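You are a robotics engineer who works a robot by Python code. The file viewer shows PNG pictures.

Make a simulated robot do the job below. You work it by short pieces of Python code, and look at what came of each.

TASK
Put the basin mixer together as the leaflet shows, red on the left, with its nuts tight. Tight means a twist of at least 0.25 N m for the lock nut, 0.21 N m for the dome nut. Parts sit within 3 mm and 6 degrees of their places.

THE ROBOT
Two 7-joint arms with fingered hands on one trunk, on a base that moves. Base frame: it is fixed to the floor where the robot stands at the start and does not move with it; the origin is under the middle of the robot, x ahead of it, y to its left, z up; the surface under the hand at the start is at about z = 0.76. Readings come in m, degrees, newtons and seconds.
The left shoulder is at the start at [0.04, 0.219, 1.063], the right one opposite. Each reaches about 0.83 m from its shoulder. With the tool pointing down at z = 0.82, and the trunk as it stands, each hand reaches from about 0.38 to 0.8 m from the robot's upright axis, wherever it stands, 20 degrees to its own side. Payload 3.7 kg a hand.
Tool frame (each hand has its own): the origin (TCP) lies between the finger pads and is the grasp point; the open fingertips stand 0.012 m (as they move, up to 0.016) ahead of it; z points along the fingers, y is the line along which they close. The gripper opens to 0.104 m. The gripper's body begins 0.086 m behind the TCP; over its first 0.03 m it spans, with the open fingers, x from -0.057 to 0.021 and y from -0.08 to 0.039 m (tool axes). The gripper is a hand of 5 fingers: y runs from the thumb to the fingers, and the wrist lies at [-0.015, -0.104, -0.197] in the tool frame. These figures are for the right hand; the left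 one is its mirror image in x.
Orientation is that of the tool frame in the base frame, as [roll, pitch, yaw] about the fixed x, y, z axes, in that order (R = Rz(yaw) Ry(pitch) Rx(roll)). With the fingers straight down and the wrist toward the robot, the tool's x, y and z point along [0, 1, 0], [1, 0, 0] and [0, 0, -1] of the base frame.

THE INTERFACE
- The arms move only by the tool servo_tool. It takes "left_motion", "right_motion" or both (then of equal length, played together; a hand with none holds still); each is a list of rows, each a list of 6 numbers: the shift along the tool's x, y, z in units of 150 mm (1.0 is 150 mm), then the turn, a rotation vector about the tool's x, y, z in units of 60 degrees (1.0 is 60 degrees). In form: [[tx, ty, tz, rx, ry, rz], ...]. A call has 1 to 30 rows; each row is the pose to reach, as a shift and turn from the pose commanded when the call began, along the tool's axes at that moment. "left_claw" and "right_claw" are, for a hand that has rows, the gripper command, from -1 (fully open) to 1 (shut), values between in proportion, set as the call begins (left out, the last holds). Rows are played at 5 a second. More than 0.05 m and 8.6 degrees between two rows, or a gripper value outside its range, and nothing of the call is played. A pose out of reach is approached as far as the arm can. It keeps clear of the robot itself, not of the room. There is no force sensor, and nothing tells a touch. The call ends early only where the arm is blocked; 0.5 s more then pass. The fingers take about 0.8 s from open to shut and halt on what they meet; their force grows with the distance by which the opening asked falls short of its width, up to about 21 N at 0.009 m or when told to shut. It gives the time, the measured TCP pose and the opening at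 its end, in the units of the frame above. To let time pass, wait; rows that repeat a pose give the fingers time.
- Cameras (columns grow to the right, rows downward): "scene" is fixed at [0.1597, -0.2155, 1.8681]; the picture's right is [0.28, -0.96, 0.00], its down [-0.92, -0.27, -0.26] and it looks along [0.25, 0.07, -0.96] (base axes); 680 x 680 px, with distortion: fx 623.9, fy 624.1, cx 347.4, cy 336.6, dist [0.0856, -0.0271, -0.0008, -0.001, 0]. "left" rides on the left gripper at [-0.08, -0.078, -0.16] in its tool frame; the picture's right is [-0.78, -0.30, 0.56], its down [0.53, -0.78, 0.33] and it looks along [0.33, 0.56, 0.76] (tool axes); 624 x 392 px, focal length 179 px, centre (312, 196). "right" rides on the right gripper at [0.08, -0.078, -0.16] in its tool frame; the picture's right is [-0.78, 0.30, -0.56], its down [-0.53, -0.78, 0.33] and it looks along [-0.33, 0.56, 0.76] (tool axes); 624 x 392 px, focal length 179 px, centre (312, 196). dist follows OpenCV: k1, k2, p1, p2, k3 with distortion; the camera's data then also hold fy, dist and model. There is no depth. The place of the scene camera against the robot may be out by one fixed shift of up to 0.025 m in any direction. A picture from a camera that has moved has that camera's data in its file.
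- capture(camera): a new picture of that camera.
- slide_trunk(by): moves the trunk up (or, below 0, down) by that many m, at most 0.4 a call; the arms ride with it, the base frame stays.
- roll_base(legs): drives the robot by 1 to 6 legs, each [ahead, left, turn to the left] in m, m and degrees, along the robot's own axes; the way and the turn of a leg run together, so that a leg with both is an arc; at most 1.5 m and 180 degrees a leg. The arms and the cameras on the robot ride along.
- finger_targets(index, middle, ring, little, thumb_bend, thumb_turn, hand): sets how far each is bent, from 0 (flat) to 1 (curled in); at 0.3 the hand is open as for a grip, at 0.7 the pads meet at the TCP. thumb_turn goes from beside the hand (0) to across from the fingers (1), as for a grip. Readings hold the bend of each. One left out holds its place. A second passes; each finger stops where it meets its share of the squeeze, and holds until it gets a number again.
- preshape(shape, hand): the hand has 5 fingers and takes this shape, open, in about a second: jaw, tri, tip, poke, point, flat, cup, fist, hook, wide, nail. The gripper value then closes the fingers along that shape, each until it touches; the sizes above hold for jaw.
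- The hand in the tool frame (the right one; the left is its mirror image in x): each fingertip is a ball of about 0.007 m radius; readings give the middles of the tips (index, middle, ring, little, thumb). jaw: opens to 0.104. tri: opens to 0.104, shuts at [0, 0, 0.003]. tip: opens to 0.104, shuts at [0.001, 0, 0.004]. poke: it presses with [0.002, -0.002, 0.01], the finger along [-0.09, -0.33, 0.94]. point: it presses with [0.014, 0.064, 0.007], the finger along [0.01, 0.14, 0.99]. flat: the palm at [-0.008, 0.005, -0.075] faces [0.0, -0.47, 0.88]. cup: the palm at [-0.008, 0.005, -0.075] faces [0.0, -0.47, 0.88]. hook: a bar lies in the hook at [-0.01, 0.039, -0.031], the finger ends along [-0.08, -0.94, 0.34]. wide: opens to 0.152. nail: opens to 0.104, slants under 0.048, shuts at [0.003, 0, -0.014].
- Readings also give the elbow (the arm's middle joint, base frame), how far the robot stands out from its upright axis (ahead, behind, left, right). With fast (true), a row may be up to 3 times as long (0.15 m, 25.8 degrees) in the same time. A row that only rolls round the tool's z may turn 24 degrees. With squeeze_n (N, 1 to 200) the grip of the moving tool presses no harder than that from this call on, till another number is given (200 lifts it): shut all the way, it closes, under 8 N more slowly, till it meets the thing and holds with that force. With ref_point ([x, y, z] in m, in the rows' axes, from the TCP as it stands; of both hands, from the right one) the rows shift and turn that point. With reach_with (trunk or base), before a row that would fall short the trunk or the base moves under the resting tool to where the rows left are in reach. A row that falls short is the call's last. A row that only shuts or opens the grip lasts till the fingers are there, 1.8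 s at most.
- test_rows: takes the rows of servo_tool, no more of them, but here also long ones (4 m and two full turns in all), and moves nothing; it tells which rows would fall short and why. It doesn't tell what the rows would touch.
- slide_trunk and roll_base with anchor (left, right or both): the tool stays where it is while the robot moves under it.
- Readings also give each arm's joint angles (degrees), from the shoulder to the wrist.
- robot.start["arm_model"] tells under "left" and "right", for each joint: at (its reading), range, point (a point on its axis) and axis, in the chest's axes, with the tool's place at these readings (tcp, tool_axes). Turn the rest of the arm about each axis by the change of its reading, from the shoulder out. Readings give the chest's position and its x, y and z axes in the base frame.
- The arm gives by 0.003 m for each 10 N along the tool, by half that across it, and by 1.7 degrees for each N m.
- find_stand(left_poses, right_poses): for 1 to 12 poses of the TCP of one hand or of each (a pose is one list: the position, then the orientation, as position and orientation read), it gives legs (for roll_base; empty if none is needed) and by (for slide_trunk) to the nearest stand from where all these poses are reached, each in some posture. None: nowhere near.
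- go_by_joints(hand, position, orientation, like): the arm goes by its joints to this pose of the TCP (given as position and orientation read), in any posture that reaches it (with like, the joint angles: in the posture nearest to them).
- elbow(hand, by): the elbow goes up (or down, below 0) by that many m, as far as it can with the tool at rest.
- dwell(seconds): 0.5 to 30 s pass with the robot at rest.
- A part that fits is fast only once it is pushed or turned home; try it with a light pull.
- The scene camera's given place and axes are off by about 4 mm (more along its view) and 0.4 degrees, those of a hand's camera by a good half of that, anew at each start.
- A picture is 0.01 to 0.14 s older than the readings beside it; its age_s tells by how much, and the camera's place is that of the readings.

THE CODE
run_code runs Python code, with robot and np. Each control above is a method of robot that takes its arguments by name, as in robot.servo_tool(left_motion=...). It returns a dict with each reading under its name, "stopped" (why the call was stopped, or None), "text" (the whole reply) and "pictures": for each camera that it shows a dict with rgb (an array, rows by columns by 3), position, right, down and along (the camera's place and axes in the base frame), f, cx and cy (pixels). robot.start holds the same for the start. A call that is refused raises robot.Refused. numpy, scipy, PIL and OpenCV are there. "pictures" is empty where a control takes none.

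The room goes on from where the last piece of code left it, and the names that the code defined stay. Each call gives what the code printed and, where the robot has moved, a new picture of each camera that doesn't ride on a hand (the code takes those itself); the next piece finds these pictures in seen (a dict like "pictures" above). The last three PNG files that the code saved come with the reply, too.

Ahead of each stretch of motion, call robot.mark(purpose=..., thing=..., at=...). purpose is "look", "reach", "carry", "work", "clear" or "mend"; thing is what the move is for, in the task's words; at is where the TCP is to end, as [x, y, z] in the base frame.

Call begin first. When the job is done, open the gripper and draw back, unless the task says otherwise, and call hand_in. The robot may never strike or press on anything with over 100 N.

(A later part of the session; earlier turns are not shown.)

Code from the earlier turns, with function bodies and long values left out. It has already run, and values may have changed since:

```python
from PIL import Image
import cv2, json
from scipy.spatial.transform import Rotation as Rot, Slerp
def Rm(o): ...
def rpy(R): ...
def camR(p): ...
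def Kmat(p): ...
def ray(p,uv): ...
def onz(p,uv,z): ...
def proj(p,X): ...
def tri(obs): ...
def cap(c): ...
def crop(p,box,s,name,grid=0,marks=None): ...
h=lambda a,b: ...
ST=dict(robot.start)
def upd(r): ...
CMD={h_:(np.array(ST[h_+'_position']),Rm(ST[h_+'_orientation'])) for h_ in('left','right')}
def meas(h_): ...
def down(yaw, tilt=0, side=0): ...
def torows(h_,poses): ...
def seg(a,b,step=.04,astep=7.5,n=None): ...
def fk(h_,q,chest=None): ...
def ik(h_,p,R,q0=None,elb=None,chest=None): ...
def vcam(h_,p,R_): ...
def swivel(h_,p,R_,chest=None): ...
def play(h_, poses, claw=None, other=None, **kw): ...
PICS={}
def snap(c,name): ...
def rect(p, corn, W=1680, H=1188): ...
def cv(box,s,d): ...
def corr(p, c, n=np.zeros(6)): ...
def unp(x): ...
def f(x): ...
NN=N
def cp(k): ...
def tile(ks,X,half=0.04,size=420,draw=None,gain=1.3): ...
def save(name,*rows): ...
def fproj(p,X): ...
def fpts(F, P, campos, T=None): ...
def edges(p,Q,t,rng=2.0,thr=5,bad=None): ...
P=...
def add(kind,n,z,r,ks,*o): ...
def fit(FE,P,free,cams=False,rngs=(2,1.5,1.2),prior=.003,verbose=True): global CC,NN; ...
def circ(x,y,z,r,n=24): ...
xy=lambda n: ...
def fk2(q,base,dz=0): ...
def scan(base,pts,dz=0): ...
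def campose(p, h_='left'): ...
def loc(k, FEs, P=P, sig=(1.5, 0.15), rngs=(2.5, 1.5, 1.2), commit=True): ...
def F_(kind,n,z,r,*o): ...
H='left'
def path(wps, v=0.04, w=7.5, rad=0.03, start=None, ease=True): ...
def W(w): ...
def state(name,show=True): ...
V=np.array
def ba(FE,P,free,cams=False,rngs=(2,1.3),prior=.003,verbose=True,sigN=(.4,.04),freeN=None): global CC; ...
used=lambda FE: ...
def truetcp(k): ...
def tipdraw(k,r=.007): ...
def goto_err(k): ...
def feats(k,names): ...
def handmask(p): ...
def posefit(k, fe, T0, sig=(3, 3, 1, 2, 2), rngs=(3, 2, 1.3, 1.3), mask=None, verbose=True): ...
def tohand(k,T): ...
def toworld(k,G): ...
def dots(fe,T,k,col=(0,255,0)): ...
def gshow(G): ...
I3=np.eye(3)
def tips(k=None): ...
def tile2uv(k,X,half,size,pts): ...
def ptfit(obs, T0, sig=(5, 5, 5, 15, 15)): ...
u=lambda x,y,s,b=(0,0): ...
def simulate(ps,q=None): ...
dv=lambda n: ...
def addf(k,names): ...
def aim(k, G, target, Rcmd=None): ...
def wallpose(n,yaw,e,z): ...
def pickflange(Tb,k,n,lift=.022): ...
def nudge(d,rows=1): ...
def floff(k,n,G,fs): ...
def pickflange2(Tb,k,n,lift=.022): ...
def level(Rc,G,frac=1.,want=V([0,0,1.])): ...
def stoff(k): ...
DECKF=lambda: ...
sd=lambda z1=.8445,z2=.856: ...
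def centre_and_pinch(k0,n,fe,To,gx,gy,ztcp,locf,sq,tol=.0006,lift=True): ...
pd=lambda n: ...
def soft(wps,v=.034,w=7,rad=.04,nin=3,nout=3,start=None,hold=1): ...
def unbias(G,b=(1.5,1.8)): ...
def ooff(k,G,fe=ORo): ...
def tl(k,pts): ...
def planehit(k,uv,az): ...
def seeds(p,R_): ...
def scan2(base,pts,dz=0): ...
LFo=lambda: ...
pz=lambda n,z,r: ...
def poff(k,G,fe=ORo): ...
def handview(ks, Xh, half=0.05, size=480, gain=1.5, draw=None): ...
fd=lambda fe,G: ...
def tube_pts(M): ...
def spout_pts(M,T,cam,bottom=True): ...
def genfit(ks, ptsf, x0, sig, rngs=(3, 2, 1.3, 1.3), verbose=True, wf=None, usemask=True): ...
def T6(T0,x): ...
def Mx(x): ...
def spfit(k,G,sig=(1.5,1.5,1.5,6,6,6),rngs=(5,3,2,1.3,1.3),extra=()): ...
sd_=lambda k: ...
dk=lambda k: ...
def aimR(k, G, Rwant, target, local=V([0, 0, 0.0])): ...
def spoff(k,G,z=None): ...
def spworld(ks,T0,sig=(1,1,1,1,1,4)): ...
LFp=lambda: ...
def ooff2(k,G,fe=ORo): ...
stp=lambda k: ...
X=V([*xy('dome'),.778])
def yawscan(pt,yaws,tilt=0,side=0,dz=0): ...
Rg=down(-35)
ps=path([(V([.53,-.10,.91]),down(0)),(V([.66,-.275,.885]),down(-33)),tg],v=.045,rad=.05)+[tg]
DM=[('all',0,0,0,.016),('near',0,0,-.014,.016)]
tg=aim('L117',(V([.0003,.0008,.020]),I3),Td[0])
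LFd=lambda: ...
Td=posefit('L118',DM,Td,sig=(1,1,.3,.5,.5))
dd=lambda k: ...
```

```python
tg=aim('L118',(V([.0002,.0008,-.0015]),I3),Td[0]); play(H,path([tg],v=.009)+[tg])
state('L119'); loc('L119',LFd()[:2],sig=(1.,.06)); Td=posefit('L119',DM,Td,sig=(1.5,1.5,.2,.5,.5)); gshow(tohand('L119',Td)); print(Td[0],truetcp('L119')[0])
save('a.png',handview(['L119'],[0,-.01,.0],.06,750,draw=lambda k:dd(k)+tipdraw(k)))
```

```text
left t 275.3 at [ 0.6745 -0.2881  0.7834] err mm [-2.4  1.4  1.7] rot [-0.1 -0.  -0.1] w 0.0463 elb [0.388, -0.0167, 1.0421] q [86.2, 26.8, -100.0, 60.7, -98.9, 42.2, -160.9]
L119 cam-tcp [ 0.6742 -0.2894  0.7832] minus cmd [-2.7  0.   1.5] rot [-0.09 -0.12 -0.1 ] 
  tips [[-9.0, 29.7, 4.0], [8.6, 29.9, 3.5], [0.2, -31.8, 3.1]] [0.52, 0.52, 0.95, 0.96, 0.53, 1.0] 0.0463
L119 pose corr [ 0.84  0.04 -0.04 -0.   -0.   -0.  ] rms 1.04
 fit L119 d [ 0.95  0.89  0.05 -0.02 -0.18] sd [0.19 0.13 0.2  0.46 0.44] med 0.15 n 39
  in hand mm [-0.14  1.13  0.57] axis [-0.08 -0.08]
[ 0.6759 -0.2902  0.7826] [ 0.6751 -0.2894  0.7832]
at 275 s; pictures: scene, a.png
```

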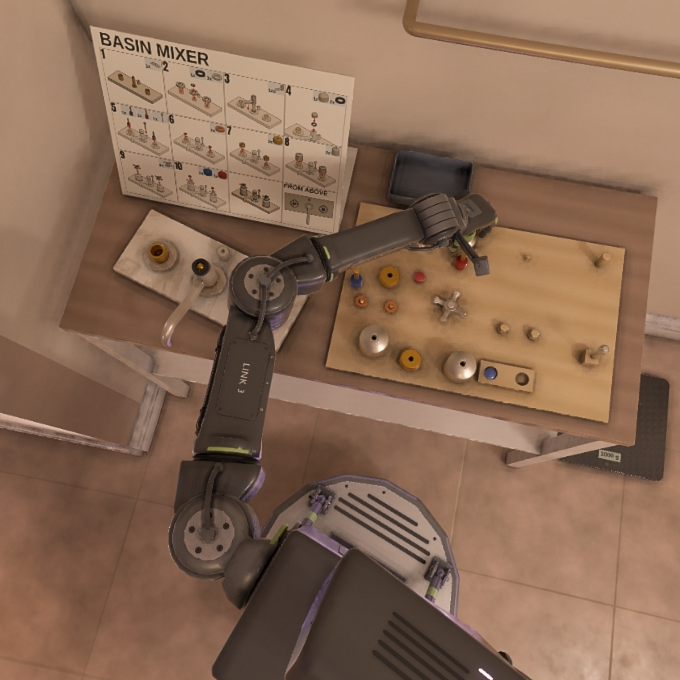

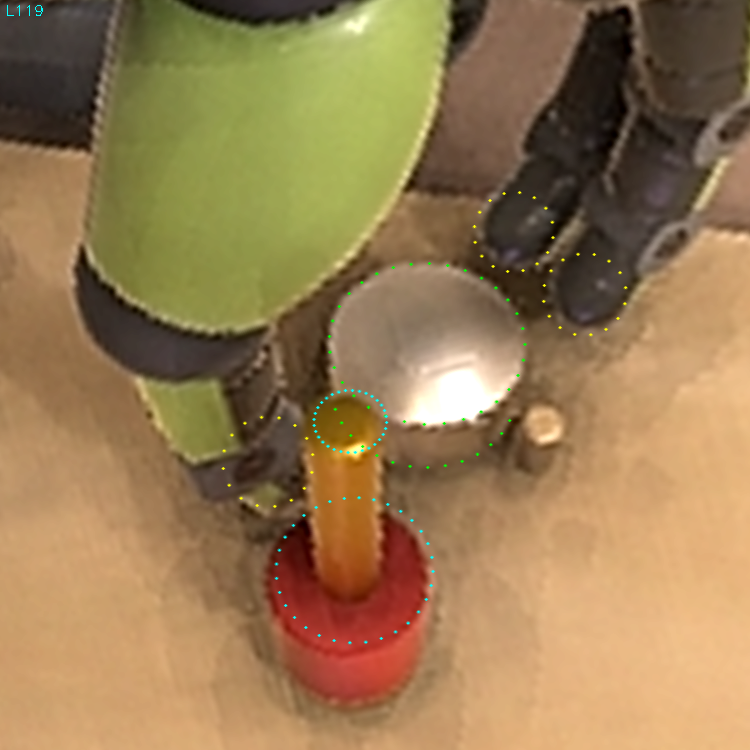

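```python
nudge([0,0,-.0022])
play(H,[CMD[H]],claw=1,squeeze_n=12)
state('L120'); loc('L120',LFd()[:2],sig=(1.,.06)); T=posefit('L120',DM,Td,sig=(1.5,1.5,.2,1,1)); G=tohand('L120',T); gshow(G); print(truetcp('L120')[0])
robot.mark(purpose='carry',thing='dome nut',at=[0.4660,0.1440,0.870])
c=CMD[H]; play(H,[(c[0]+[0,0,z],c[1]) for z in (.003,.008,.016,.027,.040,.053,.064,.070)])
state('L121'); T=posefit('L121',DM,toworld('L121',G),sig=(1.5,1.5,.7,3,3)); G1=tohand('L121',T); gshow(G1)
save('a.png',handview(['L120','L121'],[0,0,.0],.045,700,draw=fd(DM,G1)))
```

```text
left t 275.8 at [ 0.6748 -0.2886  0.7808] err mm [-2.1  0.9  1.3] rot [-0.1 -0.  -0.1] w 0.0463 elb [0.3878, -0.0162, 1.0368] q [86.0, 26.8, -100.1, 60.7, -99.1, 42.0, -160.7]
left t 277.5 at [ 0.6748 -0.2886  0.7808] err mm [-2.1  0.9  1.3] rot [-0.1 -0.  -0.1] w 0.0249 elb [0.3878, -0.0162, 1.0368] q [86.0, 26.8, -100.1, 60.8, -99.1, 42.0, -160.7]
L120 cam-tcp [ 0.6742 -0.2886  0.78  ] minus cmd [-2.7  0.8  0.6] rot [-0.07 -0.07 -0.03] 
  tips [[-9.2, 19.5, 4.1], [8.5, 20.1, 3.4], [0.0, -19.8, 2.9]] [0.61, 0.6, 0.98, 0.99, 0.6, 1.0] 0.0249
L120 pose corr [ 0.71 -1.07 -0.1  -0.   -0.    0.  ] rms 1.1
 fit L120 d [ 0.27  0.13 -0.01  0.35  0.16] sd [0.19 0.13 0.2  0.78 0.66] med 0.13 n 42
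  in hand mm [ 0.48  1.26 -2.67] axis [-0.29  0.21]
[ 0.6749 -0.2897  0.7799]
left t 279.6 at [ 0.6741 -0.2893  0.8499] err mm [-2.8  0.2  0.4] rot [-0.1 -0.2 -0.1] w 0.0256 elb [0.3883, -0.0086, 1.0721] q [92.4, 28.1, -97.8, 63.2, -96.2, 49.1, -161.6]
L121 cam-tcp [ 0.6761 -0.2904  0.8501] minus cmd [-0.8 -1.   0.6] rot [-0.05 -0.15 -0.09] 
  tips [[-7.9, 18.1, 3.1], [8.4, 18.4, 2.5], [0.0, -19.8, 2.9]] [0.62, 0.61, 1.0, 1.0, 0.6, 1.0] 0.0256
 fit L121 d [ 0.07  0.48  0.17  0.55 -0.96] sd [0.39 0.15 0.57 1.29 0.95] med 0.13 n 41
  in hand mm [ 0.91  1.04 -2.83] axis [-1.29 -0.26]
at 280 s; pictures: scene, a.png
```

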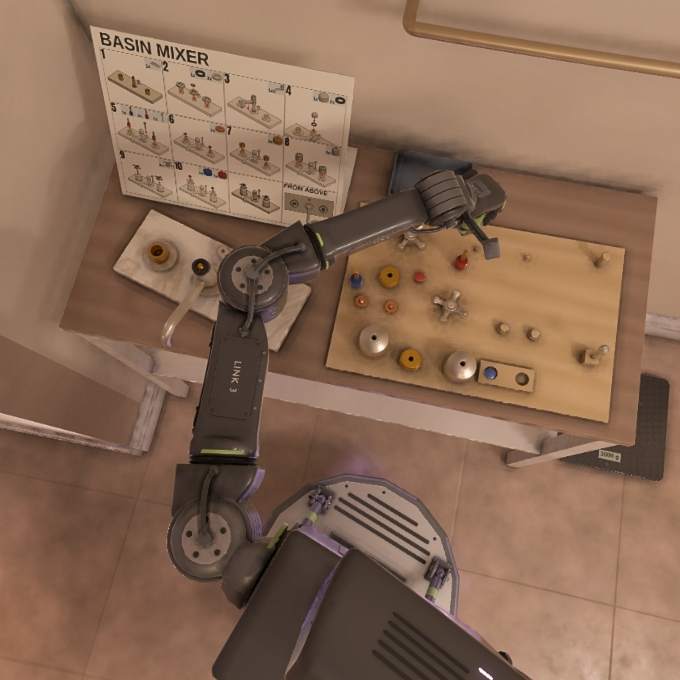

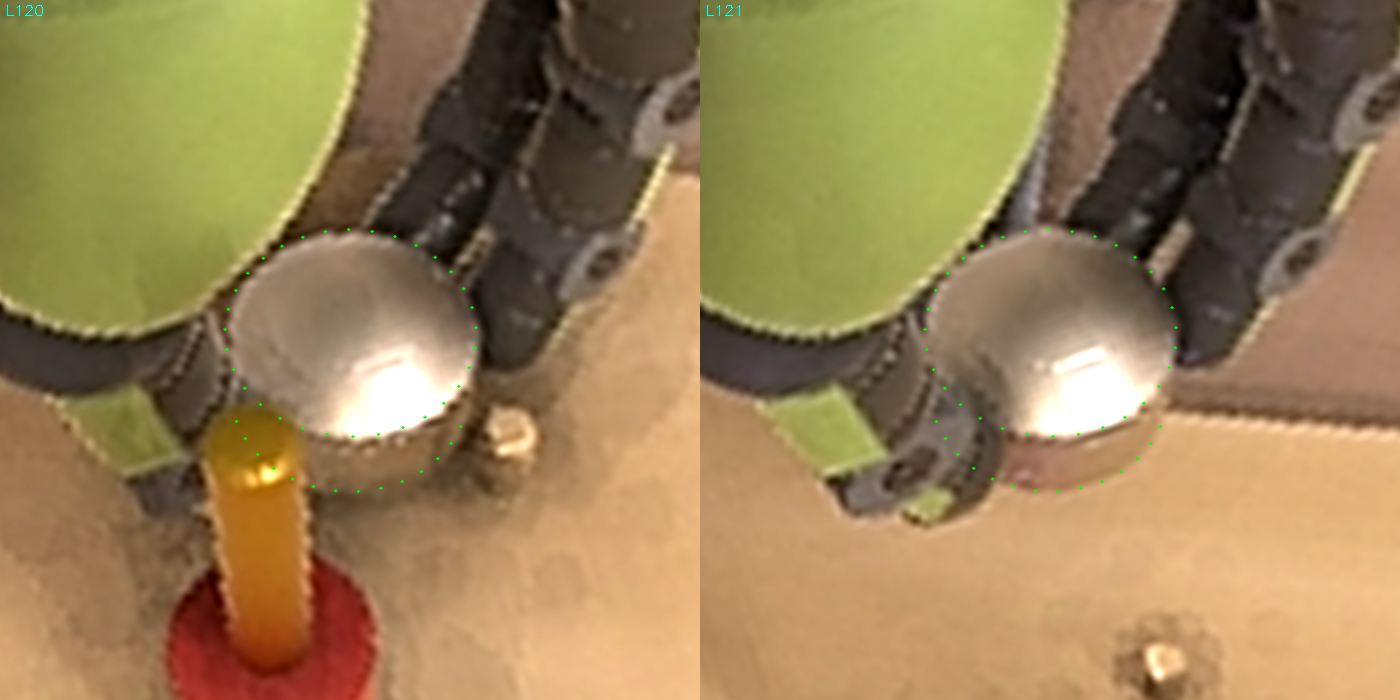

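```python
for n,z in (('stud',.862),('vL',.825),('vR',.825)):
    for dz in (-.08,0,.06,.12):
        print(n,dz,end=' '); yawscan([*xy(n),z],range(-30,151,10),dz=dz)
rows=[(V([.53,-.10,.91]),down(20)),(V([*xy('stud'),.88]),down(80))]+[(V([*xy('stud'),.865]),down(y)) for y in (90,100,110,120,130,140)]
print(robot.test_rows(left_motion=torows(H,rows))['text'])
```

```text
stud -0.08 -30:. -20:. -10:1(j7) 0:15(j7) 10:28(j7) 20:26(j4) 30:25(j4) 40:19(j6) 50:13(j6) 60:7(j6) 70:1(j6) 80:1(j6) 90:1(j6) 100:1(j6) 110:1(j6) 120:. 130:. 140:. 150:. 
stud 0 -30:. -20:. -10:2(j7) 0:18(j7) 10:26(j4) 20:24(j4) 30:23(j4) 40:23(j4) 50:24(j4) 60:18(j6) 70:12(j6) 80:7(j6) 90:3(j6) 100:1(j6) 110:1(j6) 120:1(j6) 130:1(j6) 140:1(j6) 150:1(j6) 
stud 0.06 -30:. -20:. -10:4(j7) 0:23(j7) 10:27(j4) 20:25(j4) 30:24(j4) 40:24(j4) 50:25(j4) 60:27(j4) 70:21(j6) 80:16(j6) 90:12(j6) 100:9(j6) 110:6(j6) 120:4(j6) 130:3(j6) 140:2(j6) 150:2(j6) 
stud 0.12 -30:1(j5) -20:. -10:10(j7) 0:33(j7) 10:30(j5) 20:24(j5) 30:22(j5) 40:22(j5) 50:23(j5) 60:27(j5) 70:29(j6) 80:24(j6) 90:21(j6) 100:17(j6) 110:15(j6) 120:13(j6) 130:12(j6) 140:11(j6) 150:10(j6) 
vL -0.08 -30:. -20:. -10:. 0:. 10:9(j7) 20:23(j7) 30:36(j7) 40:35(j6) 50:29(j6) 60:23(j6) 70:17(j6) 80:11(j6) 90:7(j6) 100:2(j6) 110:1(j6) 120:1(j6) 130:1(j6) 140:1(j6) 150:1(j6) 
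vL 0 -30:1(j5) -20:. -10:. 0:. 10:13(j7) 20:29(j7) 30:41(j4) 40:37(j5) 50:35(j5) 60:34(j5) 70:29(j6) 80:23(j6) 90:18(j6) 100:14(j6) 110:10(j6) 120:7(j6) 130:5(j6) 140:3(j6) 150:1(j6) 
vL 0.06 -30:1(j5) -20:. -10:. 0:. 10:18(j7) 20:36(j3) 30:35(j3) 40:32(j5) 50:30(j5) 60:31(j5) 70:33(j5) 80:32(j6) 90:27(j6) 100:23(j6) 110:19(j6) 120:16(j6) 130:14(j6) 140:11(j6) 150:9(j6) 
vL 0.12 -30:1(j5) -20:1(j5) -10:. 0:. 10:27(j7) 20:28(j3) 30:27(j3) 40:26(j5) 50:26(j5) 60:27(j5) 70:30(j3) 80:31(j3) 90:32(j3) 100:32(j6) 110:29(j6) 120:25(j6) 130:22(j6) 140:19(j6) 150:17(j6) 
vR -0.08 -30:. -20:10(j7) -10:16(j4) 0:14(j4) 10:12(j4) 20:11(j4) 30:11(j4) 40:12(j4) 50:8(j6) 60:3(j6) 70:1(j6) 80:1(j6) 90:1(j6) 100:1(j6) 110:1(j6) 120:1(j6) 130:1(j6) 140:1(j6) 150:1(j6) 
vR 0 -30:. -20:14(j7) -10:16(j4) 0:14(j4) 10:12(j4) 20:11(j4) 30:11(j4) 40:12(j4) 50:14(j4) 60:13(j6) 70:8(j6) 80:5(j6) 90:2(j6) 100:1(j6) 110:1(j6) 120:1(j6) 130:1(j6) 140:1(j6) 150:2(j6) 
vR 0.06 -30:1(j7) -20:21(j7) -10:19(j4) 0:17(j4) 10:15(j4) 20:14(j4) 30:14(j4) 40:15(j4) 50:17(j4) 60:19(j4) 70:15(j6) 80:12(j6) 90:10(j6) 100:8(j6) 110:7(j6) 120:7(j6) 130:8(j6) 140:8(j6) 150:9(j6) 
vR 0.12 -30:7(j7) -20:27(j4) -10:17(j5) 0:11(j5) 10:9(j5) 20:9(j5) 30:11(j5) 40:15(j5) 50:20(j5) 60:25(j4) 70:22(j6) 80:19(j6) 90:17(j6) 100:15(j6) 110:14(j6) 120:14(j6) 130:14(j6) 140:15(j6) 150:16(j6) 
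every row is in reach
left fingertips at the last pose, as now bent (base frame): [[0.455, 0.162, 0.861], [0.443, 0.15, 0.862], [0.45, 0.123, 0.93], [0.444, 0.112, 0.935], [0.479, 0.131, 0.862]]
at 280 s; pictures: scene
```

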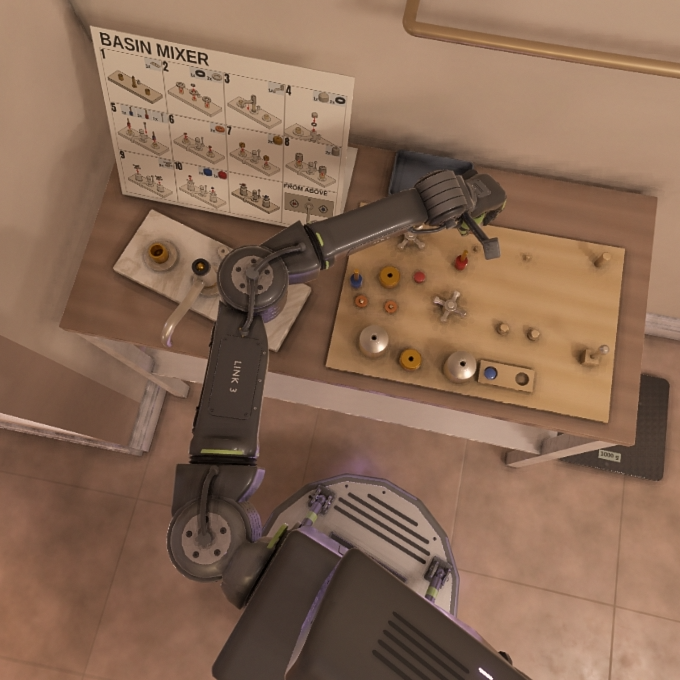

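```python
for n,p in (('cR',[*xy('cR'),.80]),('cB',[*xy('cB'),.80]),('rod',[.51,-.545,.85]),('wA',[*xy('wA'),.783]),('nutA',[*xy('nutA'),.785]),('nutB',[*xy('nutB'),.785]),('shA',[*xy('shA'),.80]),('shB',[*xy('shB'),.80]),('hA',[.651,-.187,.79]),('hB',[.539,-.292,.79]),('capR',[*xy('capR'),.765]),('capB',[*xy('capB'),.775]),('guide',[*xy('guide'),.88])):
    print(n,end=' '); yawscan(p,range(-60,106,15),dz=.09)
# leaflet plane from its corners in the scene picture and the hand camera
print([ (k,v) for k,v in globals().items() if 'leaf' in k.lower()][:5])
```

```text
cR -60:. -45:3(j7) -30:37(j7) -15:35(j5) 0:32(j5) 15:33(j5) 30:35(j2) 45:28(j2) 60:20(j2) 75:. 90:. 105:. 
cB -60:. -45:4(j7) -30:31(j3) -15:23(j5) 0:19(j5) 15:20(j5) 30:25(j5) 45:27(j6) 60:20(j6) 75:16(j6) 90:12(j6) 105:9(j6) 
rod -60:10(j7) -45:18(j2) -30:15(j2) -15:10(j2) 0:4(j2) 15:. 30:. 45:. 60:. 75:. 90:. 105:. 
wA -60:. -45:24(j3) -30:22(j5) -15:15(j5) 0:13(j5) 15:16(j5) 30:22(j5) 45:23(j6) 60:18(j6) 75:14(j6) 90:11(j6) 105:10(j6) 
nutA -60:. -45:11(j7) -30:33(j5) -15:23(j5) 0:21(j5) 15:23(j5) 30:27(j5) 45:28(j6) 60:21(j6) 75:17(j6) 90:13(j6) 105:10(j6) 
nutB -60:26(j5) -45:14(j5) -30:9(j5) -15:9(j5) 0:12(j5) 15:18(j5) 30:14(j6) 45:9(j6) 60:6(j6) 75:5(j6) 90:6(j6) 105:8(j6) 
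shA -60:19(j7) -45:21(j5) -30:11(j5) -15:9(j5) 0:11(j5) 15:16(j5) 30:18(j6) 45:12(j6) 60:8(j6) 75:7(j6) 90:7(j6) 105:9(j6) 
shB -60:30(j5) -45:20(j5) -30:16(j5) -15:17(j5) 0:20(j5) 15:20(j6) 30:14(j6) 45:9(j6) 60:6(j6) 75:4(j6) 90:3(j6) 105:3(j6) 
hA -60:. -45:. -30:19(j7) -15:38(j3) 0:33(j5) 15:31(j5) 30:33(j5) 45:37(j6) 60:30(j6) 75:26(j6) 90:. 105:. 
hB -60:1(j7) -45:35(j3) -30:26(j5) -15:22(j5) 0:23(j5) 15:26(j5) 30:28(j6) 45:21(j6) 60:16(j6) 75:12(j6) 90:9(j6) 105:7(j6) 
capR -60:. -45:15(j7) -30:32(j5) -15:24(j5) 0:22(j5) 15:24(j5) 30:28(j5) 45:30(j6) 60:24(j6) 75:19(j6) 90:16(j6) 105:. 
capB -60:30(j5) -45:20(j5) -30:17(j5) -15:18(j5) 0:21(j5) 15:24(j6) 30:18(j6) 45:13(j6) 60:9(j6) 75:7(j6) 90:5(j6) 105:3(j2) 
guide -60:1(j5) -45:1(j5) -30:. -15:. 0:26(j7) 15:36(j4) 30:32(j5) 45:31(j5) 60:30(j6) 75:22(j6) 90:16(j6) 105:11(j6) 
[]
at 280 s; pictures: none, as the robot has not moved
```

```python
q0=np.array(ST['left_joint angles']); z0=ST['chest position'][2]
r=upd(robot.slide_trunk(by=.09)); print(r['stopped'],ST['chest position'],meas(H)[0],ST['right_position'] if 'right_position' in ST else meas('right')[0])
CMD[H]=(CMD[H][0]+[0,0,.09],CMD[H][1])
state('L122'); G=G1; T=posefit('L122',DM,toworld('L122',G),sig=(1.5,1.5,.7,3,3)); gshow(tohand('L122',T))
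G=(V([.0007,.0011,-.0027]),np.diag([1,-1,-1.])@I3)
Rc=down(130); tg=(V([*xy('stud'),.859+.014+.008])-Rc@G[0]-V([-.0012,.0003,0]),Rc)
ps=soft([(V([.56,-.14,.935]),down(25)),(V([.475,.08,.915]),down(100)),(tg[0]+[0,-.005,.015],down(125)),tg],v=.036,w=8,rad=.05,nin=2,nout=3)
q=simulate(ps); simulate(path([(tg[0]-[0,0,.02],down(y)) for y in (130,90,50,5)],start=tg),q)
# leaflet corners
S=cp('S109'); Lp=cp('L103')
for nm,us,ul in (('top-left',(92,27),(144,157)),('bottom-right',(338,235),(419,93))): print(nm,tri([(S,us),(Lp,ul)]))
```

```text
None [-0.0141, -0.2702, 1.1522] [ 0.6755 -0.2897  0.9403] [0.3101, -0.6369, 1.1764]
L122 cam-tcp [ 0.6757 -0.2895  0.9383] minus cmd [-1.2 -0.1 -1.2] rot [-0.04 -0.15 -0.01] 
  tips [[-7.9, 18.1, 3.1], [8.4, 18.4, 2.5], [0.0, -19.8, 2.9]] [0.61, 0.61, 1.0, 1.0, 0.6, 1.0] 0.0247
 fit L122 d [-0.24 -0.01  0.17  0.87  0.22] sd [0.4  0.16 0.57 1.35 0.95] med 0.12 n 43
  in hand mm [ 0.76  0.85 -3.  ] axis [-1.88  0.42]
sim: rows 25 margin 3.3 elbow ymax 0.187 end q [  93.   70. -108.   87. -100.  110.  -19.] [0.273  0.1844 1.1527]
sim: rows 19 margin 8.2 elbow ymax 0.251 end q [  92.  103. -110.  113. -124.   43. -135.] [0.1023 0.2508 1.1439]
top-left (array([0.7371, 0.3734, 1.0261]), [1.6, 1.6])
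bottom-right (array([ 0.6259, -0.0551,  0.7628]), [1.0, 1.0])
at 281 s; pictures: scene
```

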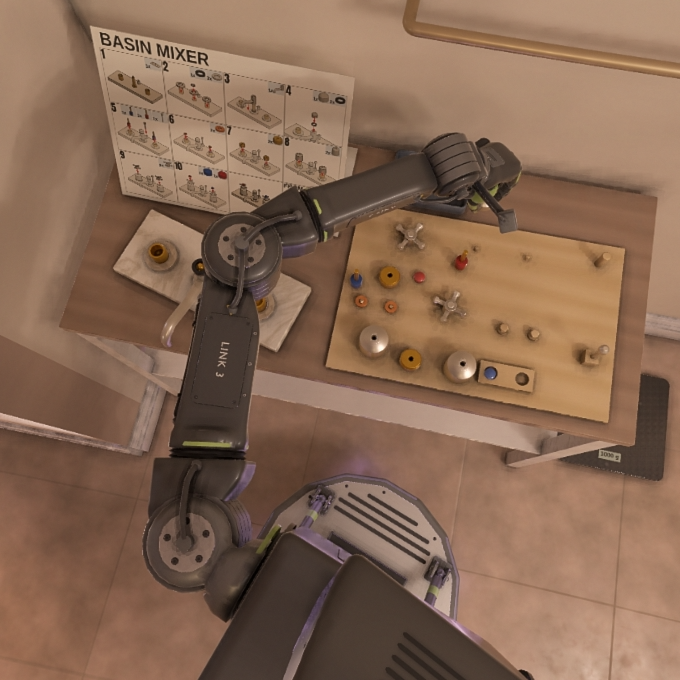

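```python
Rc=down(115); tg=(V([*xy('stud'),.859+.014+.008])-Rc@G[0]-V([-.0012,.0003,0]),Rc)
ps=soft([(V([.56,-.14,.93]),down(20)),(V([.475,.08,.91]),down(90)),(tg[0]+[0,-.005,.014],down(110)),tg],v=.036,w=8,rad=.05,nin=2,nout=3)
play(H,ps)
state('L123'); print(goto_err('L123')[0])
dk2=lambda k:[(fpts(F,P,cp(k)['position'])[0],(255,0,0)) for F in feats('',['vR','vL','guide'])]+stp(k)
im=PICS['L123']['rgb']
save('a.png',handview(['L123'],[0,0,.03],.12,900,draw=lambda k:fd(DM,G)(k)+dk2(k)),im)
```

```text
left t 286.9 at [0.4664 0.1427 0.8782] err mm [-1.7  0.3 -0.1] rot [-0.2  0.   0.3] w 0.0231 elb [0.2575, 0.196, 1.1526] q [93.1, 72.7, -108.4, 95.4, -107.7, 107.2, -28.3]
L123 cam-tcp [0.4679 0.1426 0.8784] minus cmd [-0.2  0.2  0.1] rot [-0.14 -0.02  0.22] 
  tips [[-9.0, 17.7, 3.8], [8.4, 18.4, 2.5], [0.0, -19.8, 2.9]] [0.62, 0.61, 1.0, 1.0, 0.61, 1.0] 0.0231
[-0.0002  0.0002  0.0001]
at 287 s; pictures: scene, a.png
```

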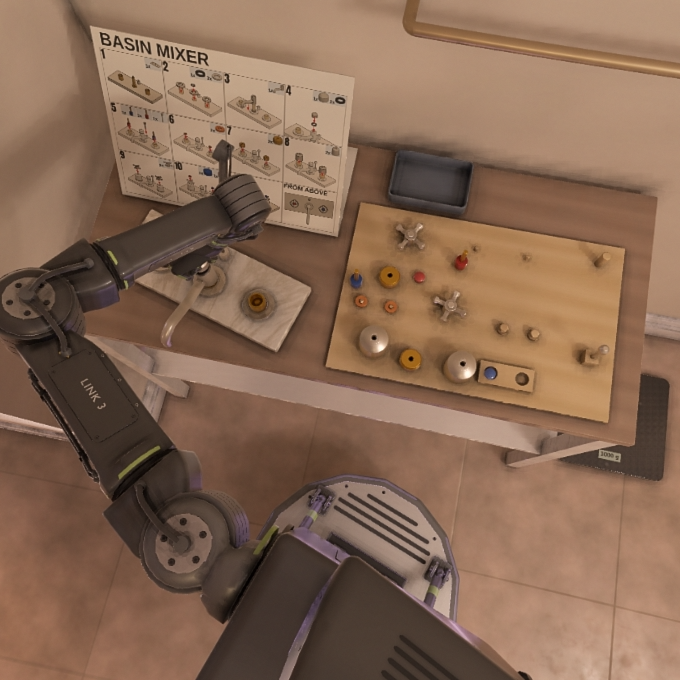

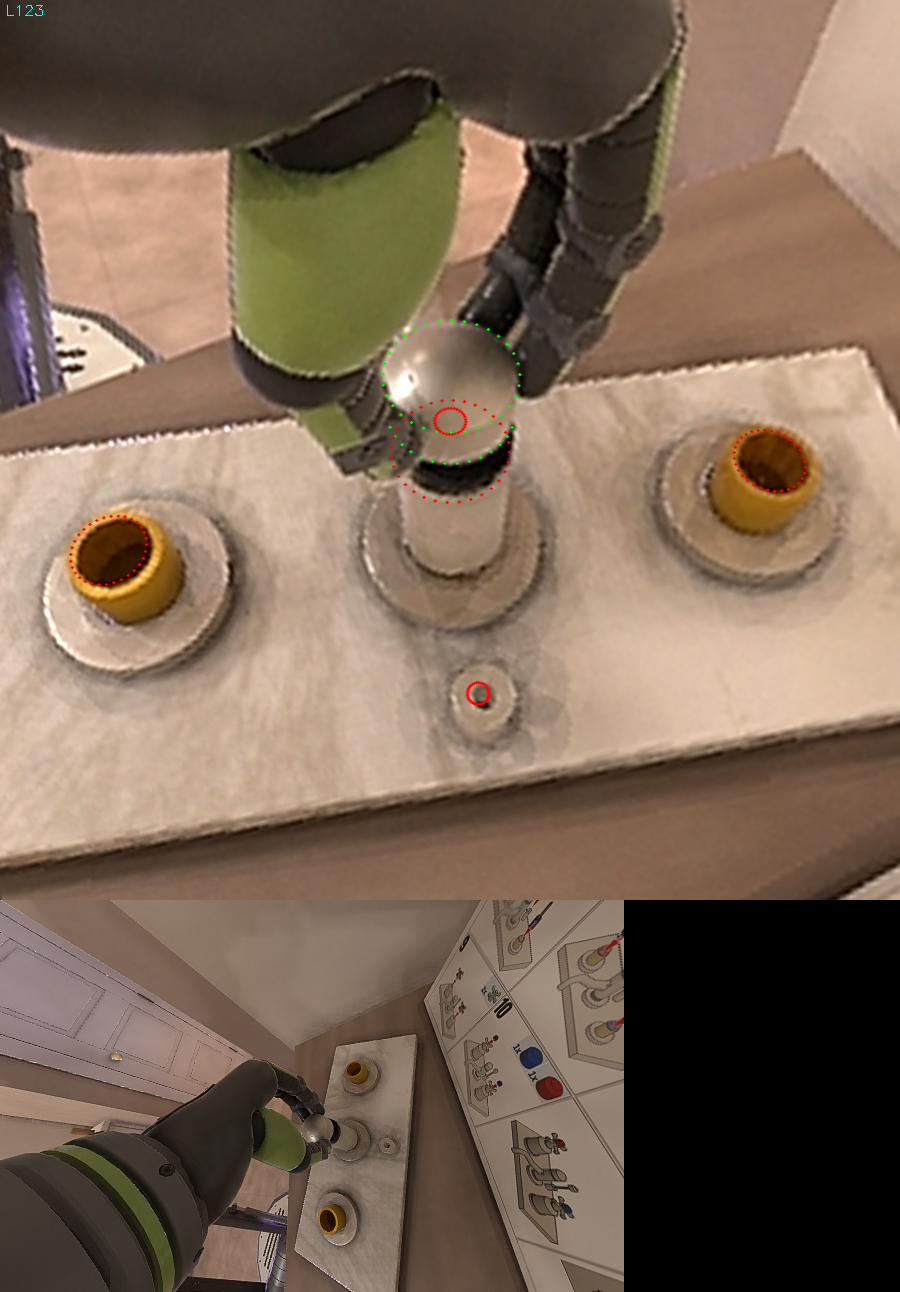

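```python
P.update(hub_r=.016,hub_z0=.7928,g_ro=.009)
loc('L123',feats('',['vR','vL','guide'])+[F_('cyl','stud',.80,'hub_r',.835)],sig=(1.5,.1),rngs=(3.5,2,1.3))
Pold=dict(P); NNold=dict(NN)
fr=['L103','L104','L105','L106','L107','L108','L109','L114','L115','L116']
FE=[(F_('all','vR','v_z','v_ri'),fr+['L123']),(F_('all','vL','v_z','v_ri'),['L123']),(F_('all','guide','g_z','g_ri'),fr+['L123']),(F_('near','vR',.790,'v_ro'),['L123','L103','L105','L108']),(F_('cyl','vR',.792,'v_ro',.808),['L123','L103','L105','L108']),(F_('cyl','vL',.792,'v_ro',.808),['L123']),
    (F_('cyl','stud',.797,'hub_r',.825),['L123','L107','L108','L114','L115','L116']),(F_('near','stud','hub_z0','hub_r'),['L123','L107','L108','L114','L115','L116']),(F_('cyl','stud',.80,'s_r',.825),['L103','L104']),
    (feats('',['wA'])[0],['L103','L104','L105']),(feats('',['nutA'])[1],['L103','L104','L105'])]
ba(FE,P,['vRx','vRy','vLx','vLy','guidex','guidey','studx','study','v_z','v_ri','v_ro','g_z','g_ri','hub_r','hub_z0'],freeN=fr+['L123'],sigN=(1.5,.1),prior=.003)
print(NN['L123'],goto_err('L123')[0])
T=posefit('L123',DM,toworld('L123',G),sig=(1,1,.4,3,3)); gshow(tohand('L123',T)); print('off',(T[0]-[*xy('stud'),.859+.014])*1000)
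# leaflet, flattened
A=V([0.6259,-0.0551,0.7628]); TL=V([0.7371,0.3734,1.0261]); ex=V([0,-1.,0]); up=TL-A; up-=ex*(up@ex)
def leaf(k,u0,u1,v0,v1,s=4500):
    uu=np.linspace(u0,u1,int((u1-u0)*s)); vv=np.linspace(v1,v0,int((v1-v0)*s)); e=up/np.linalg.norm(up)
    Q=A+(uu[None,:,None]-.43)*ex+vv[:,None,None]*e; uv=proj(cp(k),Q.reshape(-1,3)).reshape(len(vv),len(uu),2).astype(np.float32)
    return np.clip(cv2.remap(PICS[k]['rgb'],uv[...,0],uv[...,1],cv2.INTER_CUBIC)*1.7,0,255).astype(np.uint8)
save('a.png',handview(['L123'],[0,0,.03],.12,900,draw=lambda k:fd(DM,G)(k)+dk2(k))); save('b.png',leaf('L123',0,.36,0,.18))
```

```text
L123 pose corr [-0.96 -1.08  0.72 -0.04  0.02 -0.02] rms 0.79
{'L103': 0.21, 'L104': 0.11, 'L105': 0.15, 'L106': 0.09, 'L107': 0.12, 'L108': 0.19, 'L109': 0.07, 'L114': 0.15, 'L115': 0.11, 'L116': 0.1, 'L123': 0.13} 
 {'vRx': 446.1, 'vRy': 42.5, 'vLx': 484.7, 'vLy': 243.4, 'guidex': 520.7, 'guidey': 132.2, 'studx': 465.8, 'study': 142.5, 'v_z': 811.1, 'v_ri': 11.1, 'v_ro': 15.5, 'g_z': 802.8, 'g_ri': 3.2, 'hub_r': 16.0, 'hub_z0': 795.9}
[-0.9981 -1.2674  0.0419 -0.0298  0.0189 -0.0073] [-0.0012 -0.0011  0.0001]
 fit L123 d [-0.1   0.28  0.16 -4.12 -0.75] sd [0.29 0.18 0.37 1.25 1.32] med 0.33 n 41
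  in hand mm [ 0.67  1.4  -2.86] axis [-1.08  4.04]
off [-0.0538 -0.2919  8.2896]
at 287 s; pictures: a.png, b.png
```

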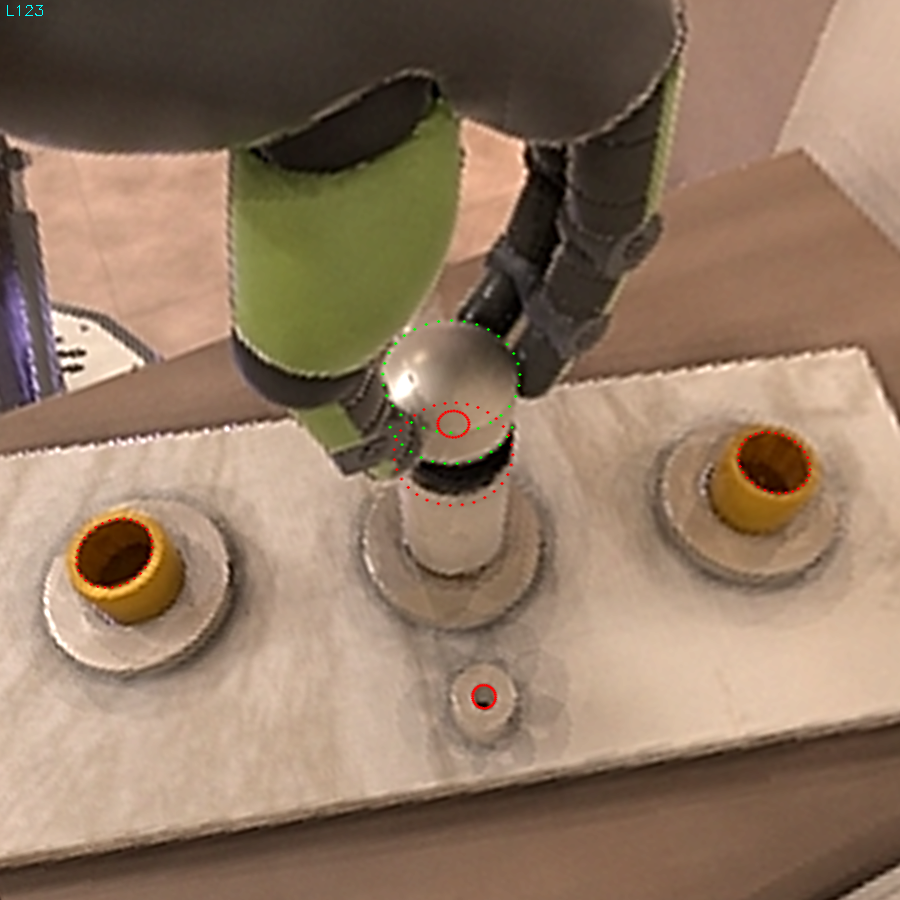

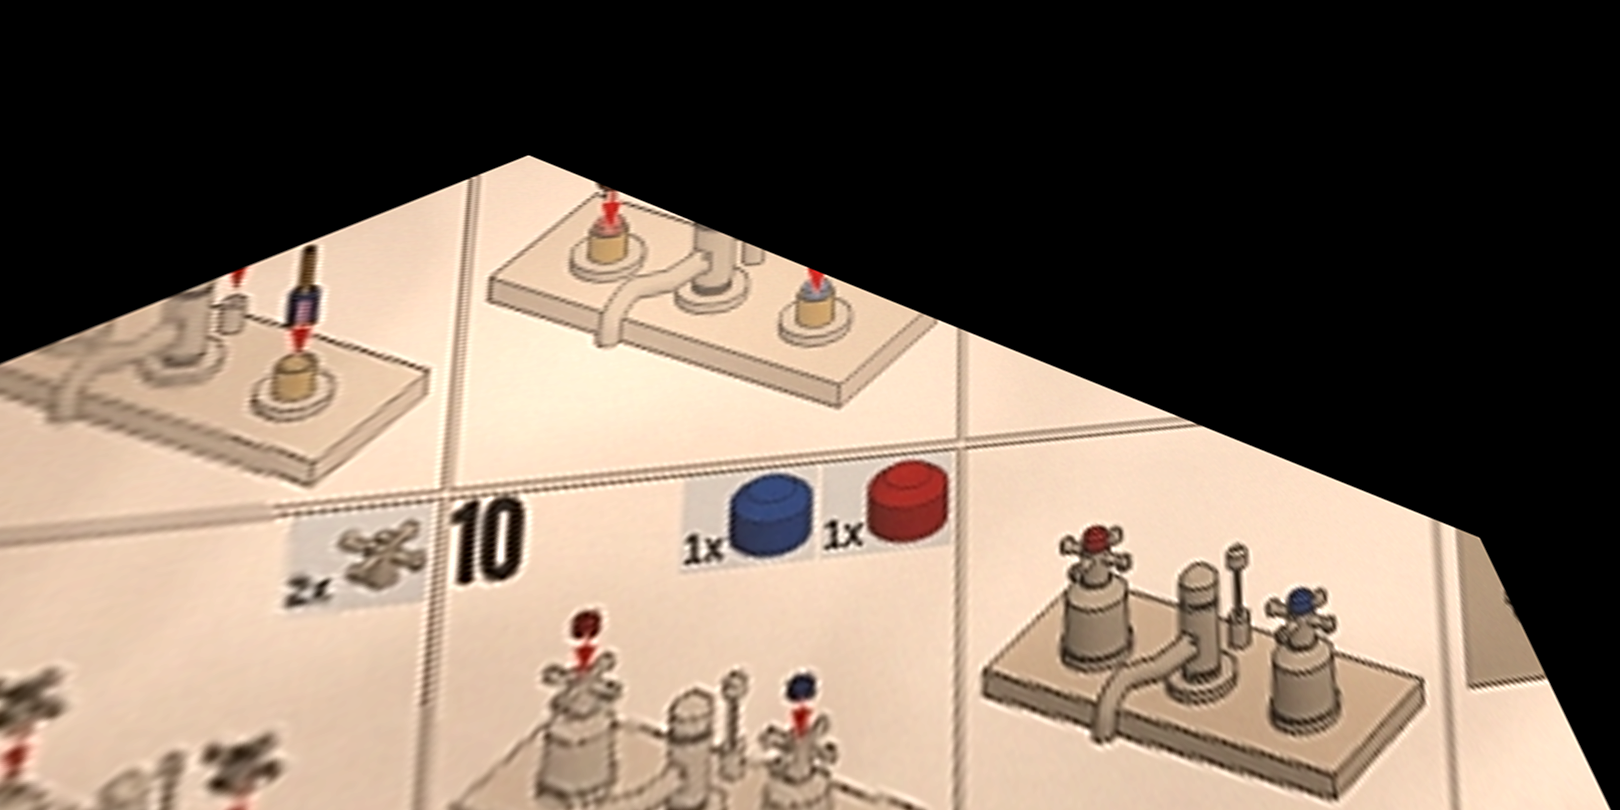

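```python
DK=lambda:feats('',['vR','vL','guide'])
def visF(k,FEs):
    # only landmarks that are in view and not behind the hand
    p=cp(k); out=[]
    for F in FEs:
        Q,_=fpts(F,P,p['position']); uv=fproj(p,Q); fw=(Q-p['position'])@V(p['along'])
        ok=(fw>0)&(uv[:,0]>3)&(uv[:,0]<620)&(uv[:,1]>3)&(uv[:,1]<388)
        if ok.mean()>.7 and not HANDM[np.clip(uv[:,1].astype(int),0,391),np.clip(uv[:,0].astype(int),0,623)].mean()>.15: out.append(F)
    return out
HANDM=np.zeros((392,624),np.uint8); cv2.fillPoly(HANDM,[np.array([(0,252),(140,232),(190,200),(245,158),(278,158),(305,175),(328,200),(330,225),(338,265),(325,278),(285,285),(248,265),(240,300),(205,345),(195,392),(0,392)])],1); HANDM=HANDM>0
ALLF=lambda:DK()+[F_('cyl','stud',.80,'hub_r',.825)]+feats('',['wA'])+feats('',['nutA'])[1:]
def look(k,extra=()):
    state(k,False); fe=visF(k,ALLF())+list(extra); loc(k,fe,sig=(1.2,.08),rngs=(3,2,1.2)); e,Re=goto_err(k)
    print('  tcp',truetcp(k)[0],'err',(e*1000).round(1),'rot',Rot.from_matrix(Re).as_rotvec(degrees=True).round(2),'n',len(fe),'tips',(np.array(ST['left_fingertips'])[[0,1,4]]*1000).round(1).tolist())
c=CMD[H]; d=V([0,.0002,0]); play(H,[(c[0]+d+[0,0,z],c[1]) for z in (-.003,-.006,-.008,-.010,-.0115,-.0115)])
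look('L124')
T=posefit('L124',DM,toworld('L124',G),sig=(1,1,.4,3,3)); gshow(tohand('L124',T)); print('off',(T[0]-[*xy('stud'),.014])*1000)
save('a.png',handview(['L123','L124'],[0,0,.005],.045,700,draw=fd(DM,G)))
```

```text
left t 288.2 at [0.4657 0.1452 0.8696] err mm [-2.4  2.6  2.8] rot [-0.2  0.   0.3] w 0.0233 elb [0.2602, 0.1943, 1.1539] q [91.7, 72.3, -108.8, 94.8, -108.0, 105.8, -27.9]
L124 pose corr [-0.78 -1.49  0.31 -0.02  0.01 -0.02] rms 0.63
  tcp [0.4665 0.1418 0.8679] err [-1.6 -0.8  1.1] rot [-0.05 -0.01  0.29] n 3 tips [[-9.0, 17.7, 3.8], [8.8, 20.1, 2.3], [0.0, -19.8, 2.9]]
 fit L124 d [-0.43  0.8   0.12 -2.99 -0.07] sd [0.3  0.19 0.37 1.38 1.6 ] med 0.22 n 40
  in hand mm [ 0.75  2.   -2.82] axis [-1.21  2.73]
off [ -0.7956   0.777  856.6699]
at 288 s; pictures: scene, a.png
```

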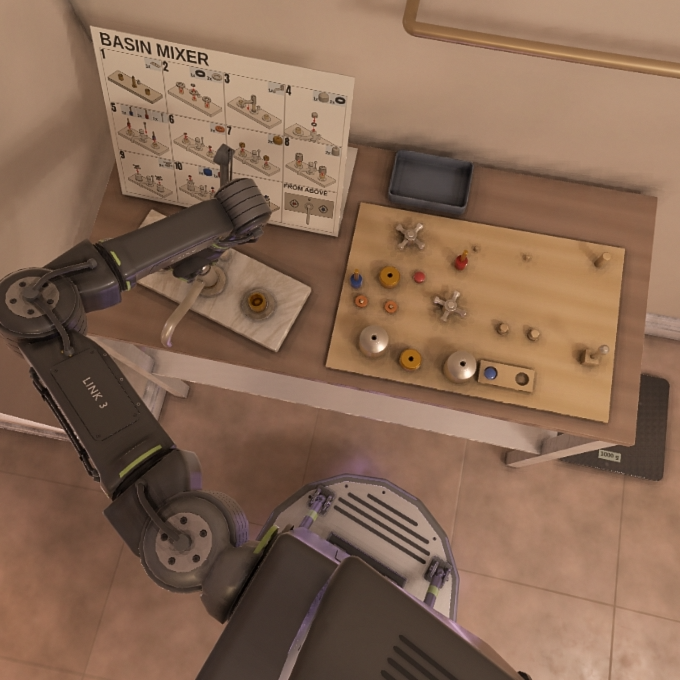

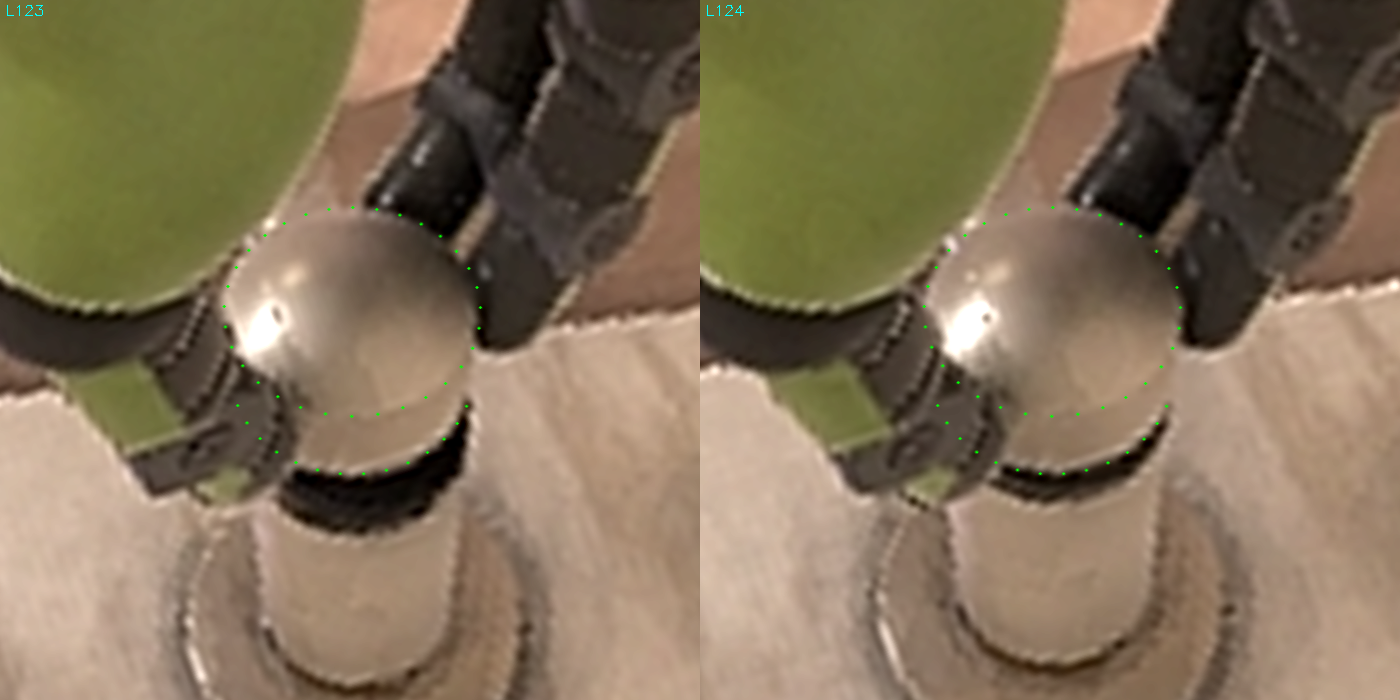

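```python
robot.mark(purpose='work',thing='dome nut',at=[0.4658,0.1425,0.864])
c=CMD[H]; play(H,[(c[0]+[.0004,-.0003,z],c[1]) for z in (-.002,-.0035,-.0035)])
look('L125')
T=posefit('L125',DM,toworld('L125',G),sig=(1,1,.4,3,3)); gshow(tohand('L125',T)); print('off',(T[0]-[*xy('stud'),.014])*1000)
save('a.png',handview(['L124','L125'],[0,0,.005],.045,700,draw=fd(DM,G)))
```

```text
left t 288.9 at [0.4663 0.1431 0.8664] err mm [-2.2  0.8  3.1] rot [ 0.  -0.1  0.4] w 0.0233 elb [0.261, 0.1932, 1.1513] q [91.5, 72.1, -108.8, 94.5, -108.1, 105.5, -27.7]
L125 pose corr [-0.59 -1.57  1.56 -0.01  0.01 -0.01] rms 0.7
  tcp [0.4667 0.1417 0.8667] err [-1.8 -0.6  3.4] rot [-0.   -0.03  0.31] n 3 tips [[-9.0, 17.7, 3.8], [8.8, 20.1, 2.3], [-0.5, -19.1, 3.4]]
 fit L125 d [-0.95  1.22  0.32 -1.77  0.89] sd [0.3  0.18 0.37 1.33 1.51] med 0.29 n 39
  in hand mm [ 1.03  2.61 -3.02] axis [-1.56  1.22]
off [ -1.0955   1.1097 855.7296]
at 289 s; pictures: scene, a.png
```

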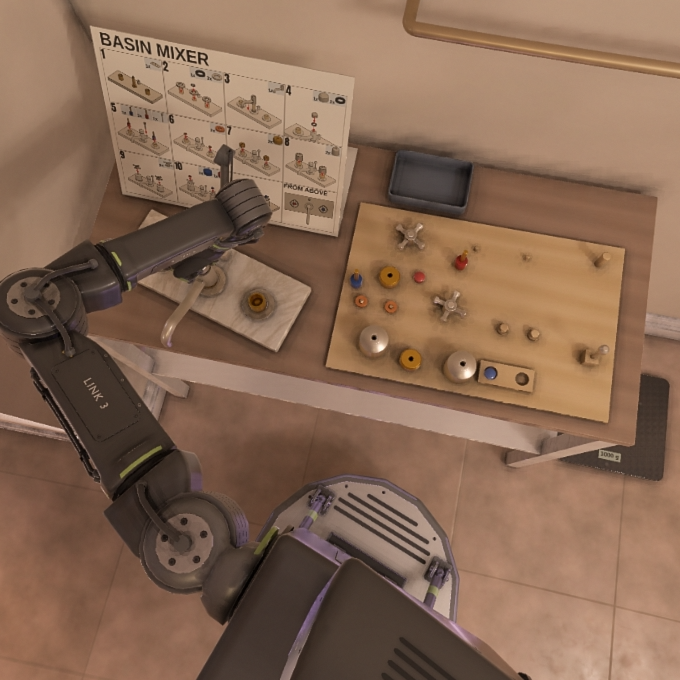

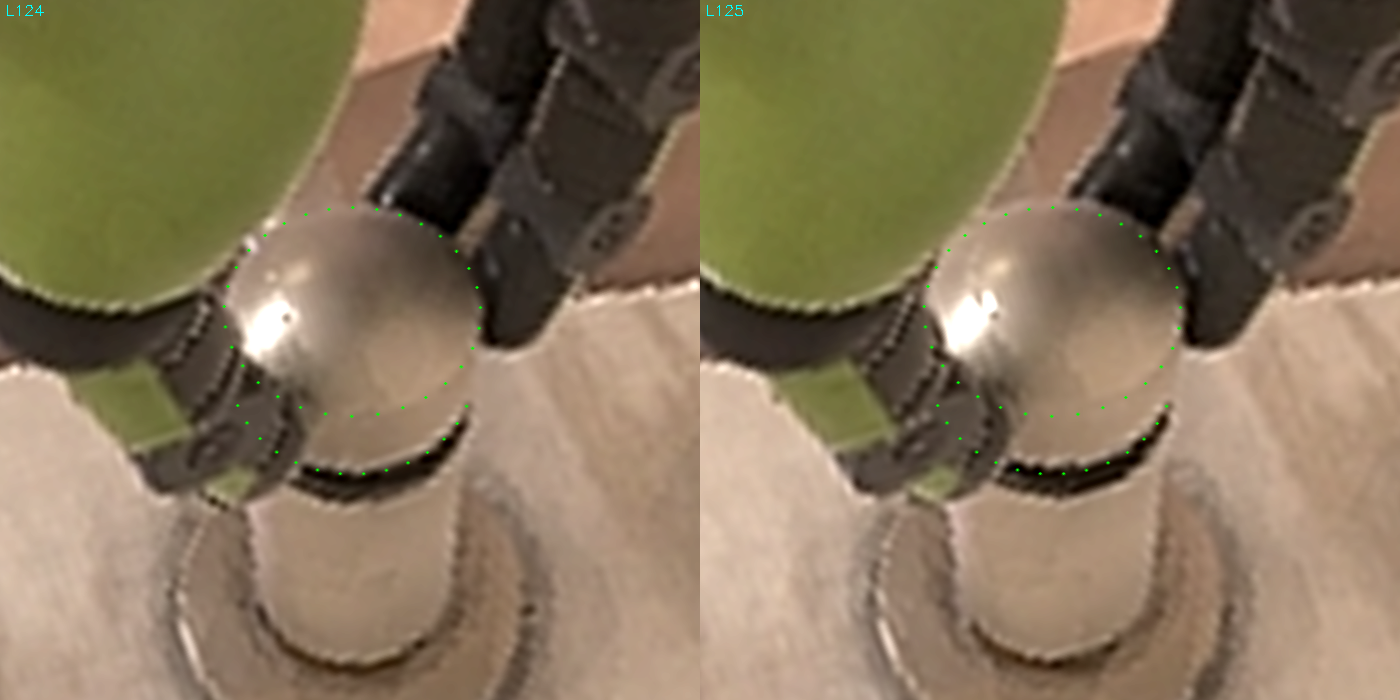

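```python
EY={'stud':([10,115],[[-.0018,.0002],[-.0016,-.0007]])}
def axpose(n,yaw,z,g=(.0007,.0013)):
    ys,es=EY[n]; e=V([np.interp(yaw,ys,[a[i] for a in es]) for i in (0,1)]+[0]); R_=down(yaw)
    return (V([*xy(n),z])-R_@V([g[0],g[1],0])-e,R_)
def stroke(n,y0,y1,z0,z1=None,rate=8.3,g=(.0007,.0013),ease=True,hold=1):
    z1=z0 if z1 is None else z1; m=int(np.ceil(abs(y1-y0)/rate+(1 if ease else 0))); w=np.ones(m)
    if ease and m>2: w[0]=w[-1]=.5
    f=np.cumsum(w)/w.sum(); ps=[axpose(n,y0+(y1-y0)*a,z0+(z1-z0)*a,g) for a in f]; return ps+[ps[-1]]*hold
def axisz(k,n,fe,z0,verbose=True):
    # height of a part known to be on the axis n
    def pts(x,kk):
        T=(V([P[n+'x']+x[0]/1000,P[n+'y']+x[1]/1000,z0+x[2]/1000]),I3); o=[fpts(F,P,cp(kk)['position'],T) for F in fe]; return np.vstack([a for a,_ in o]),np.vstack([b for _,b in o])
    x=genfit([k],pts,np.zeros(3),[.1,.1,5],(3,2,1.3),verbose=False); 
    if verbose: print('  height',k,round(z0*1000+x[2],2),x[:2].round(2))
    return z0+x[2]/1000
for k in ('L124','L125'): axisz(k,'stud',DM,.8707)
print(CMD[H][0],axpose('stud',115,CMD[H][0][2])[0])
z=CMD[H][0][2]; play(H,stroke('stud',115,8,z+.0005,z))
look('L126'); zd=axisz('L126','stud',DM,.870); TSP=spworld(['L126'],(V([*xy('stud'),.8478]),Rm([0,0,172.4])),sig=(.3,.3,.5,.5,.5,5))
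save('a.png',handview(['L125','L126'],[0,0,.005],.045,700,draw=fd(DM,G)))
```

```text
height L124 871.87 [0.01 0.01]
  height L125 871.78 [0.03 0.08]
[0.4685 0.1423 0.8633] [0.4685 0.1424 0.8633]
left t 292.1 at [0.4633 0.1418 0.8649] err mm [-3.1  0.3  1.6] rot [ 0.1 -0.2 -0.2] w 0.0254 elb [0.097, 0.2517, 1.142] q [90.4, 103.9, -107.0, 115.8, -126.0, 46.8, -130.7]
L126 pose corr [ 0.2   0.54  0.39  0.01 -0.   -0.02] rms 0.67
  tcp [0.4652 0.1405 0.865 ] err [-1.1 -1.   1.7] rot [ 0.09 -0.27 -0.17] n 4 tips [[-8.4, 17.2, 3.8], [8.8, 20.1, 2.3], [-0.3, -20.0, 2.9]]
  height L126 870.59 [-0.03  0.02]
 x [ 0.04  0.22  0.06 -0.14 -0.41  0.03] 
 sd [0.16 0.17 0.36 0.24 0.25 0.16] med 0.29 n 142
  top [0.4658 0.1428 0.8479] axis [-0.41  0.14] tube az 172.4
at 292 s; pictures: scene, a.png
```

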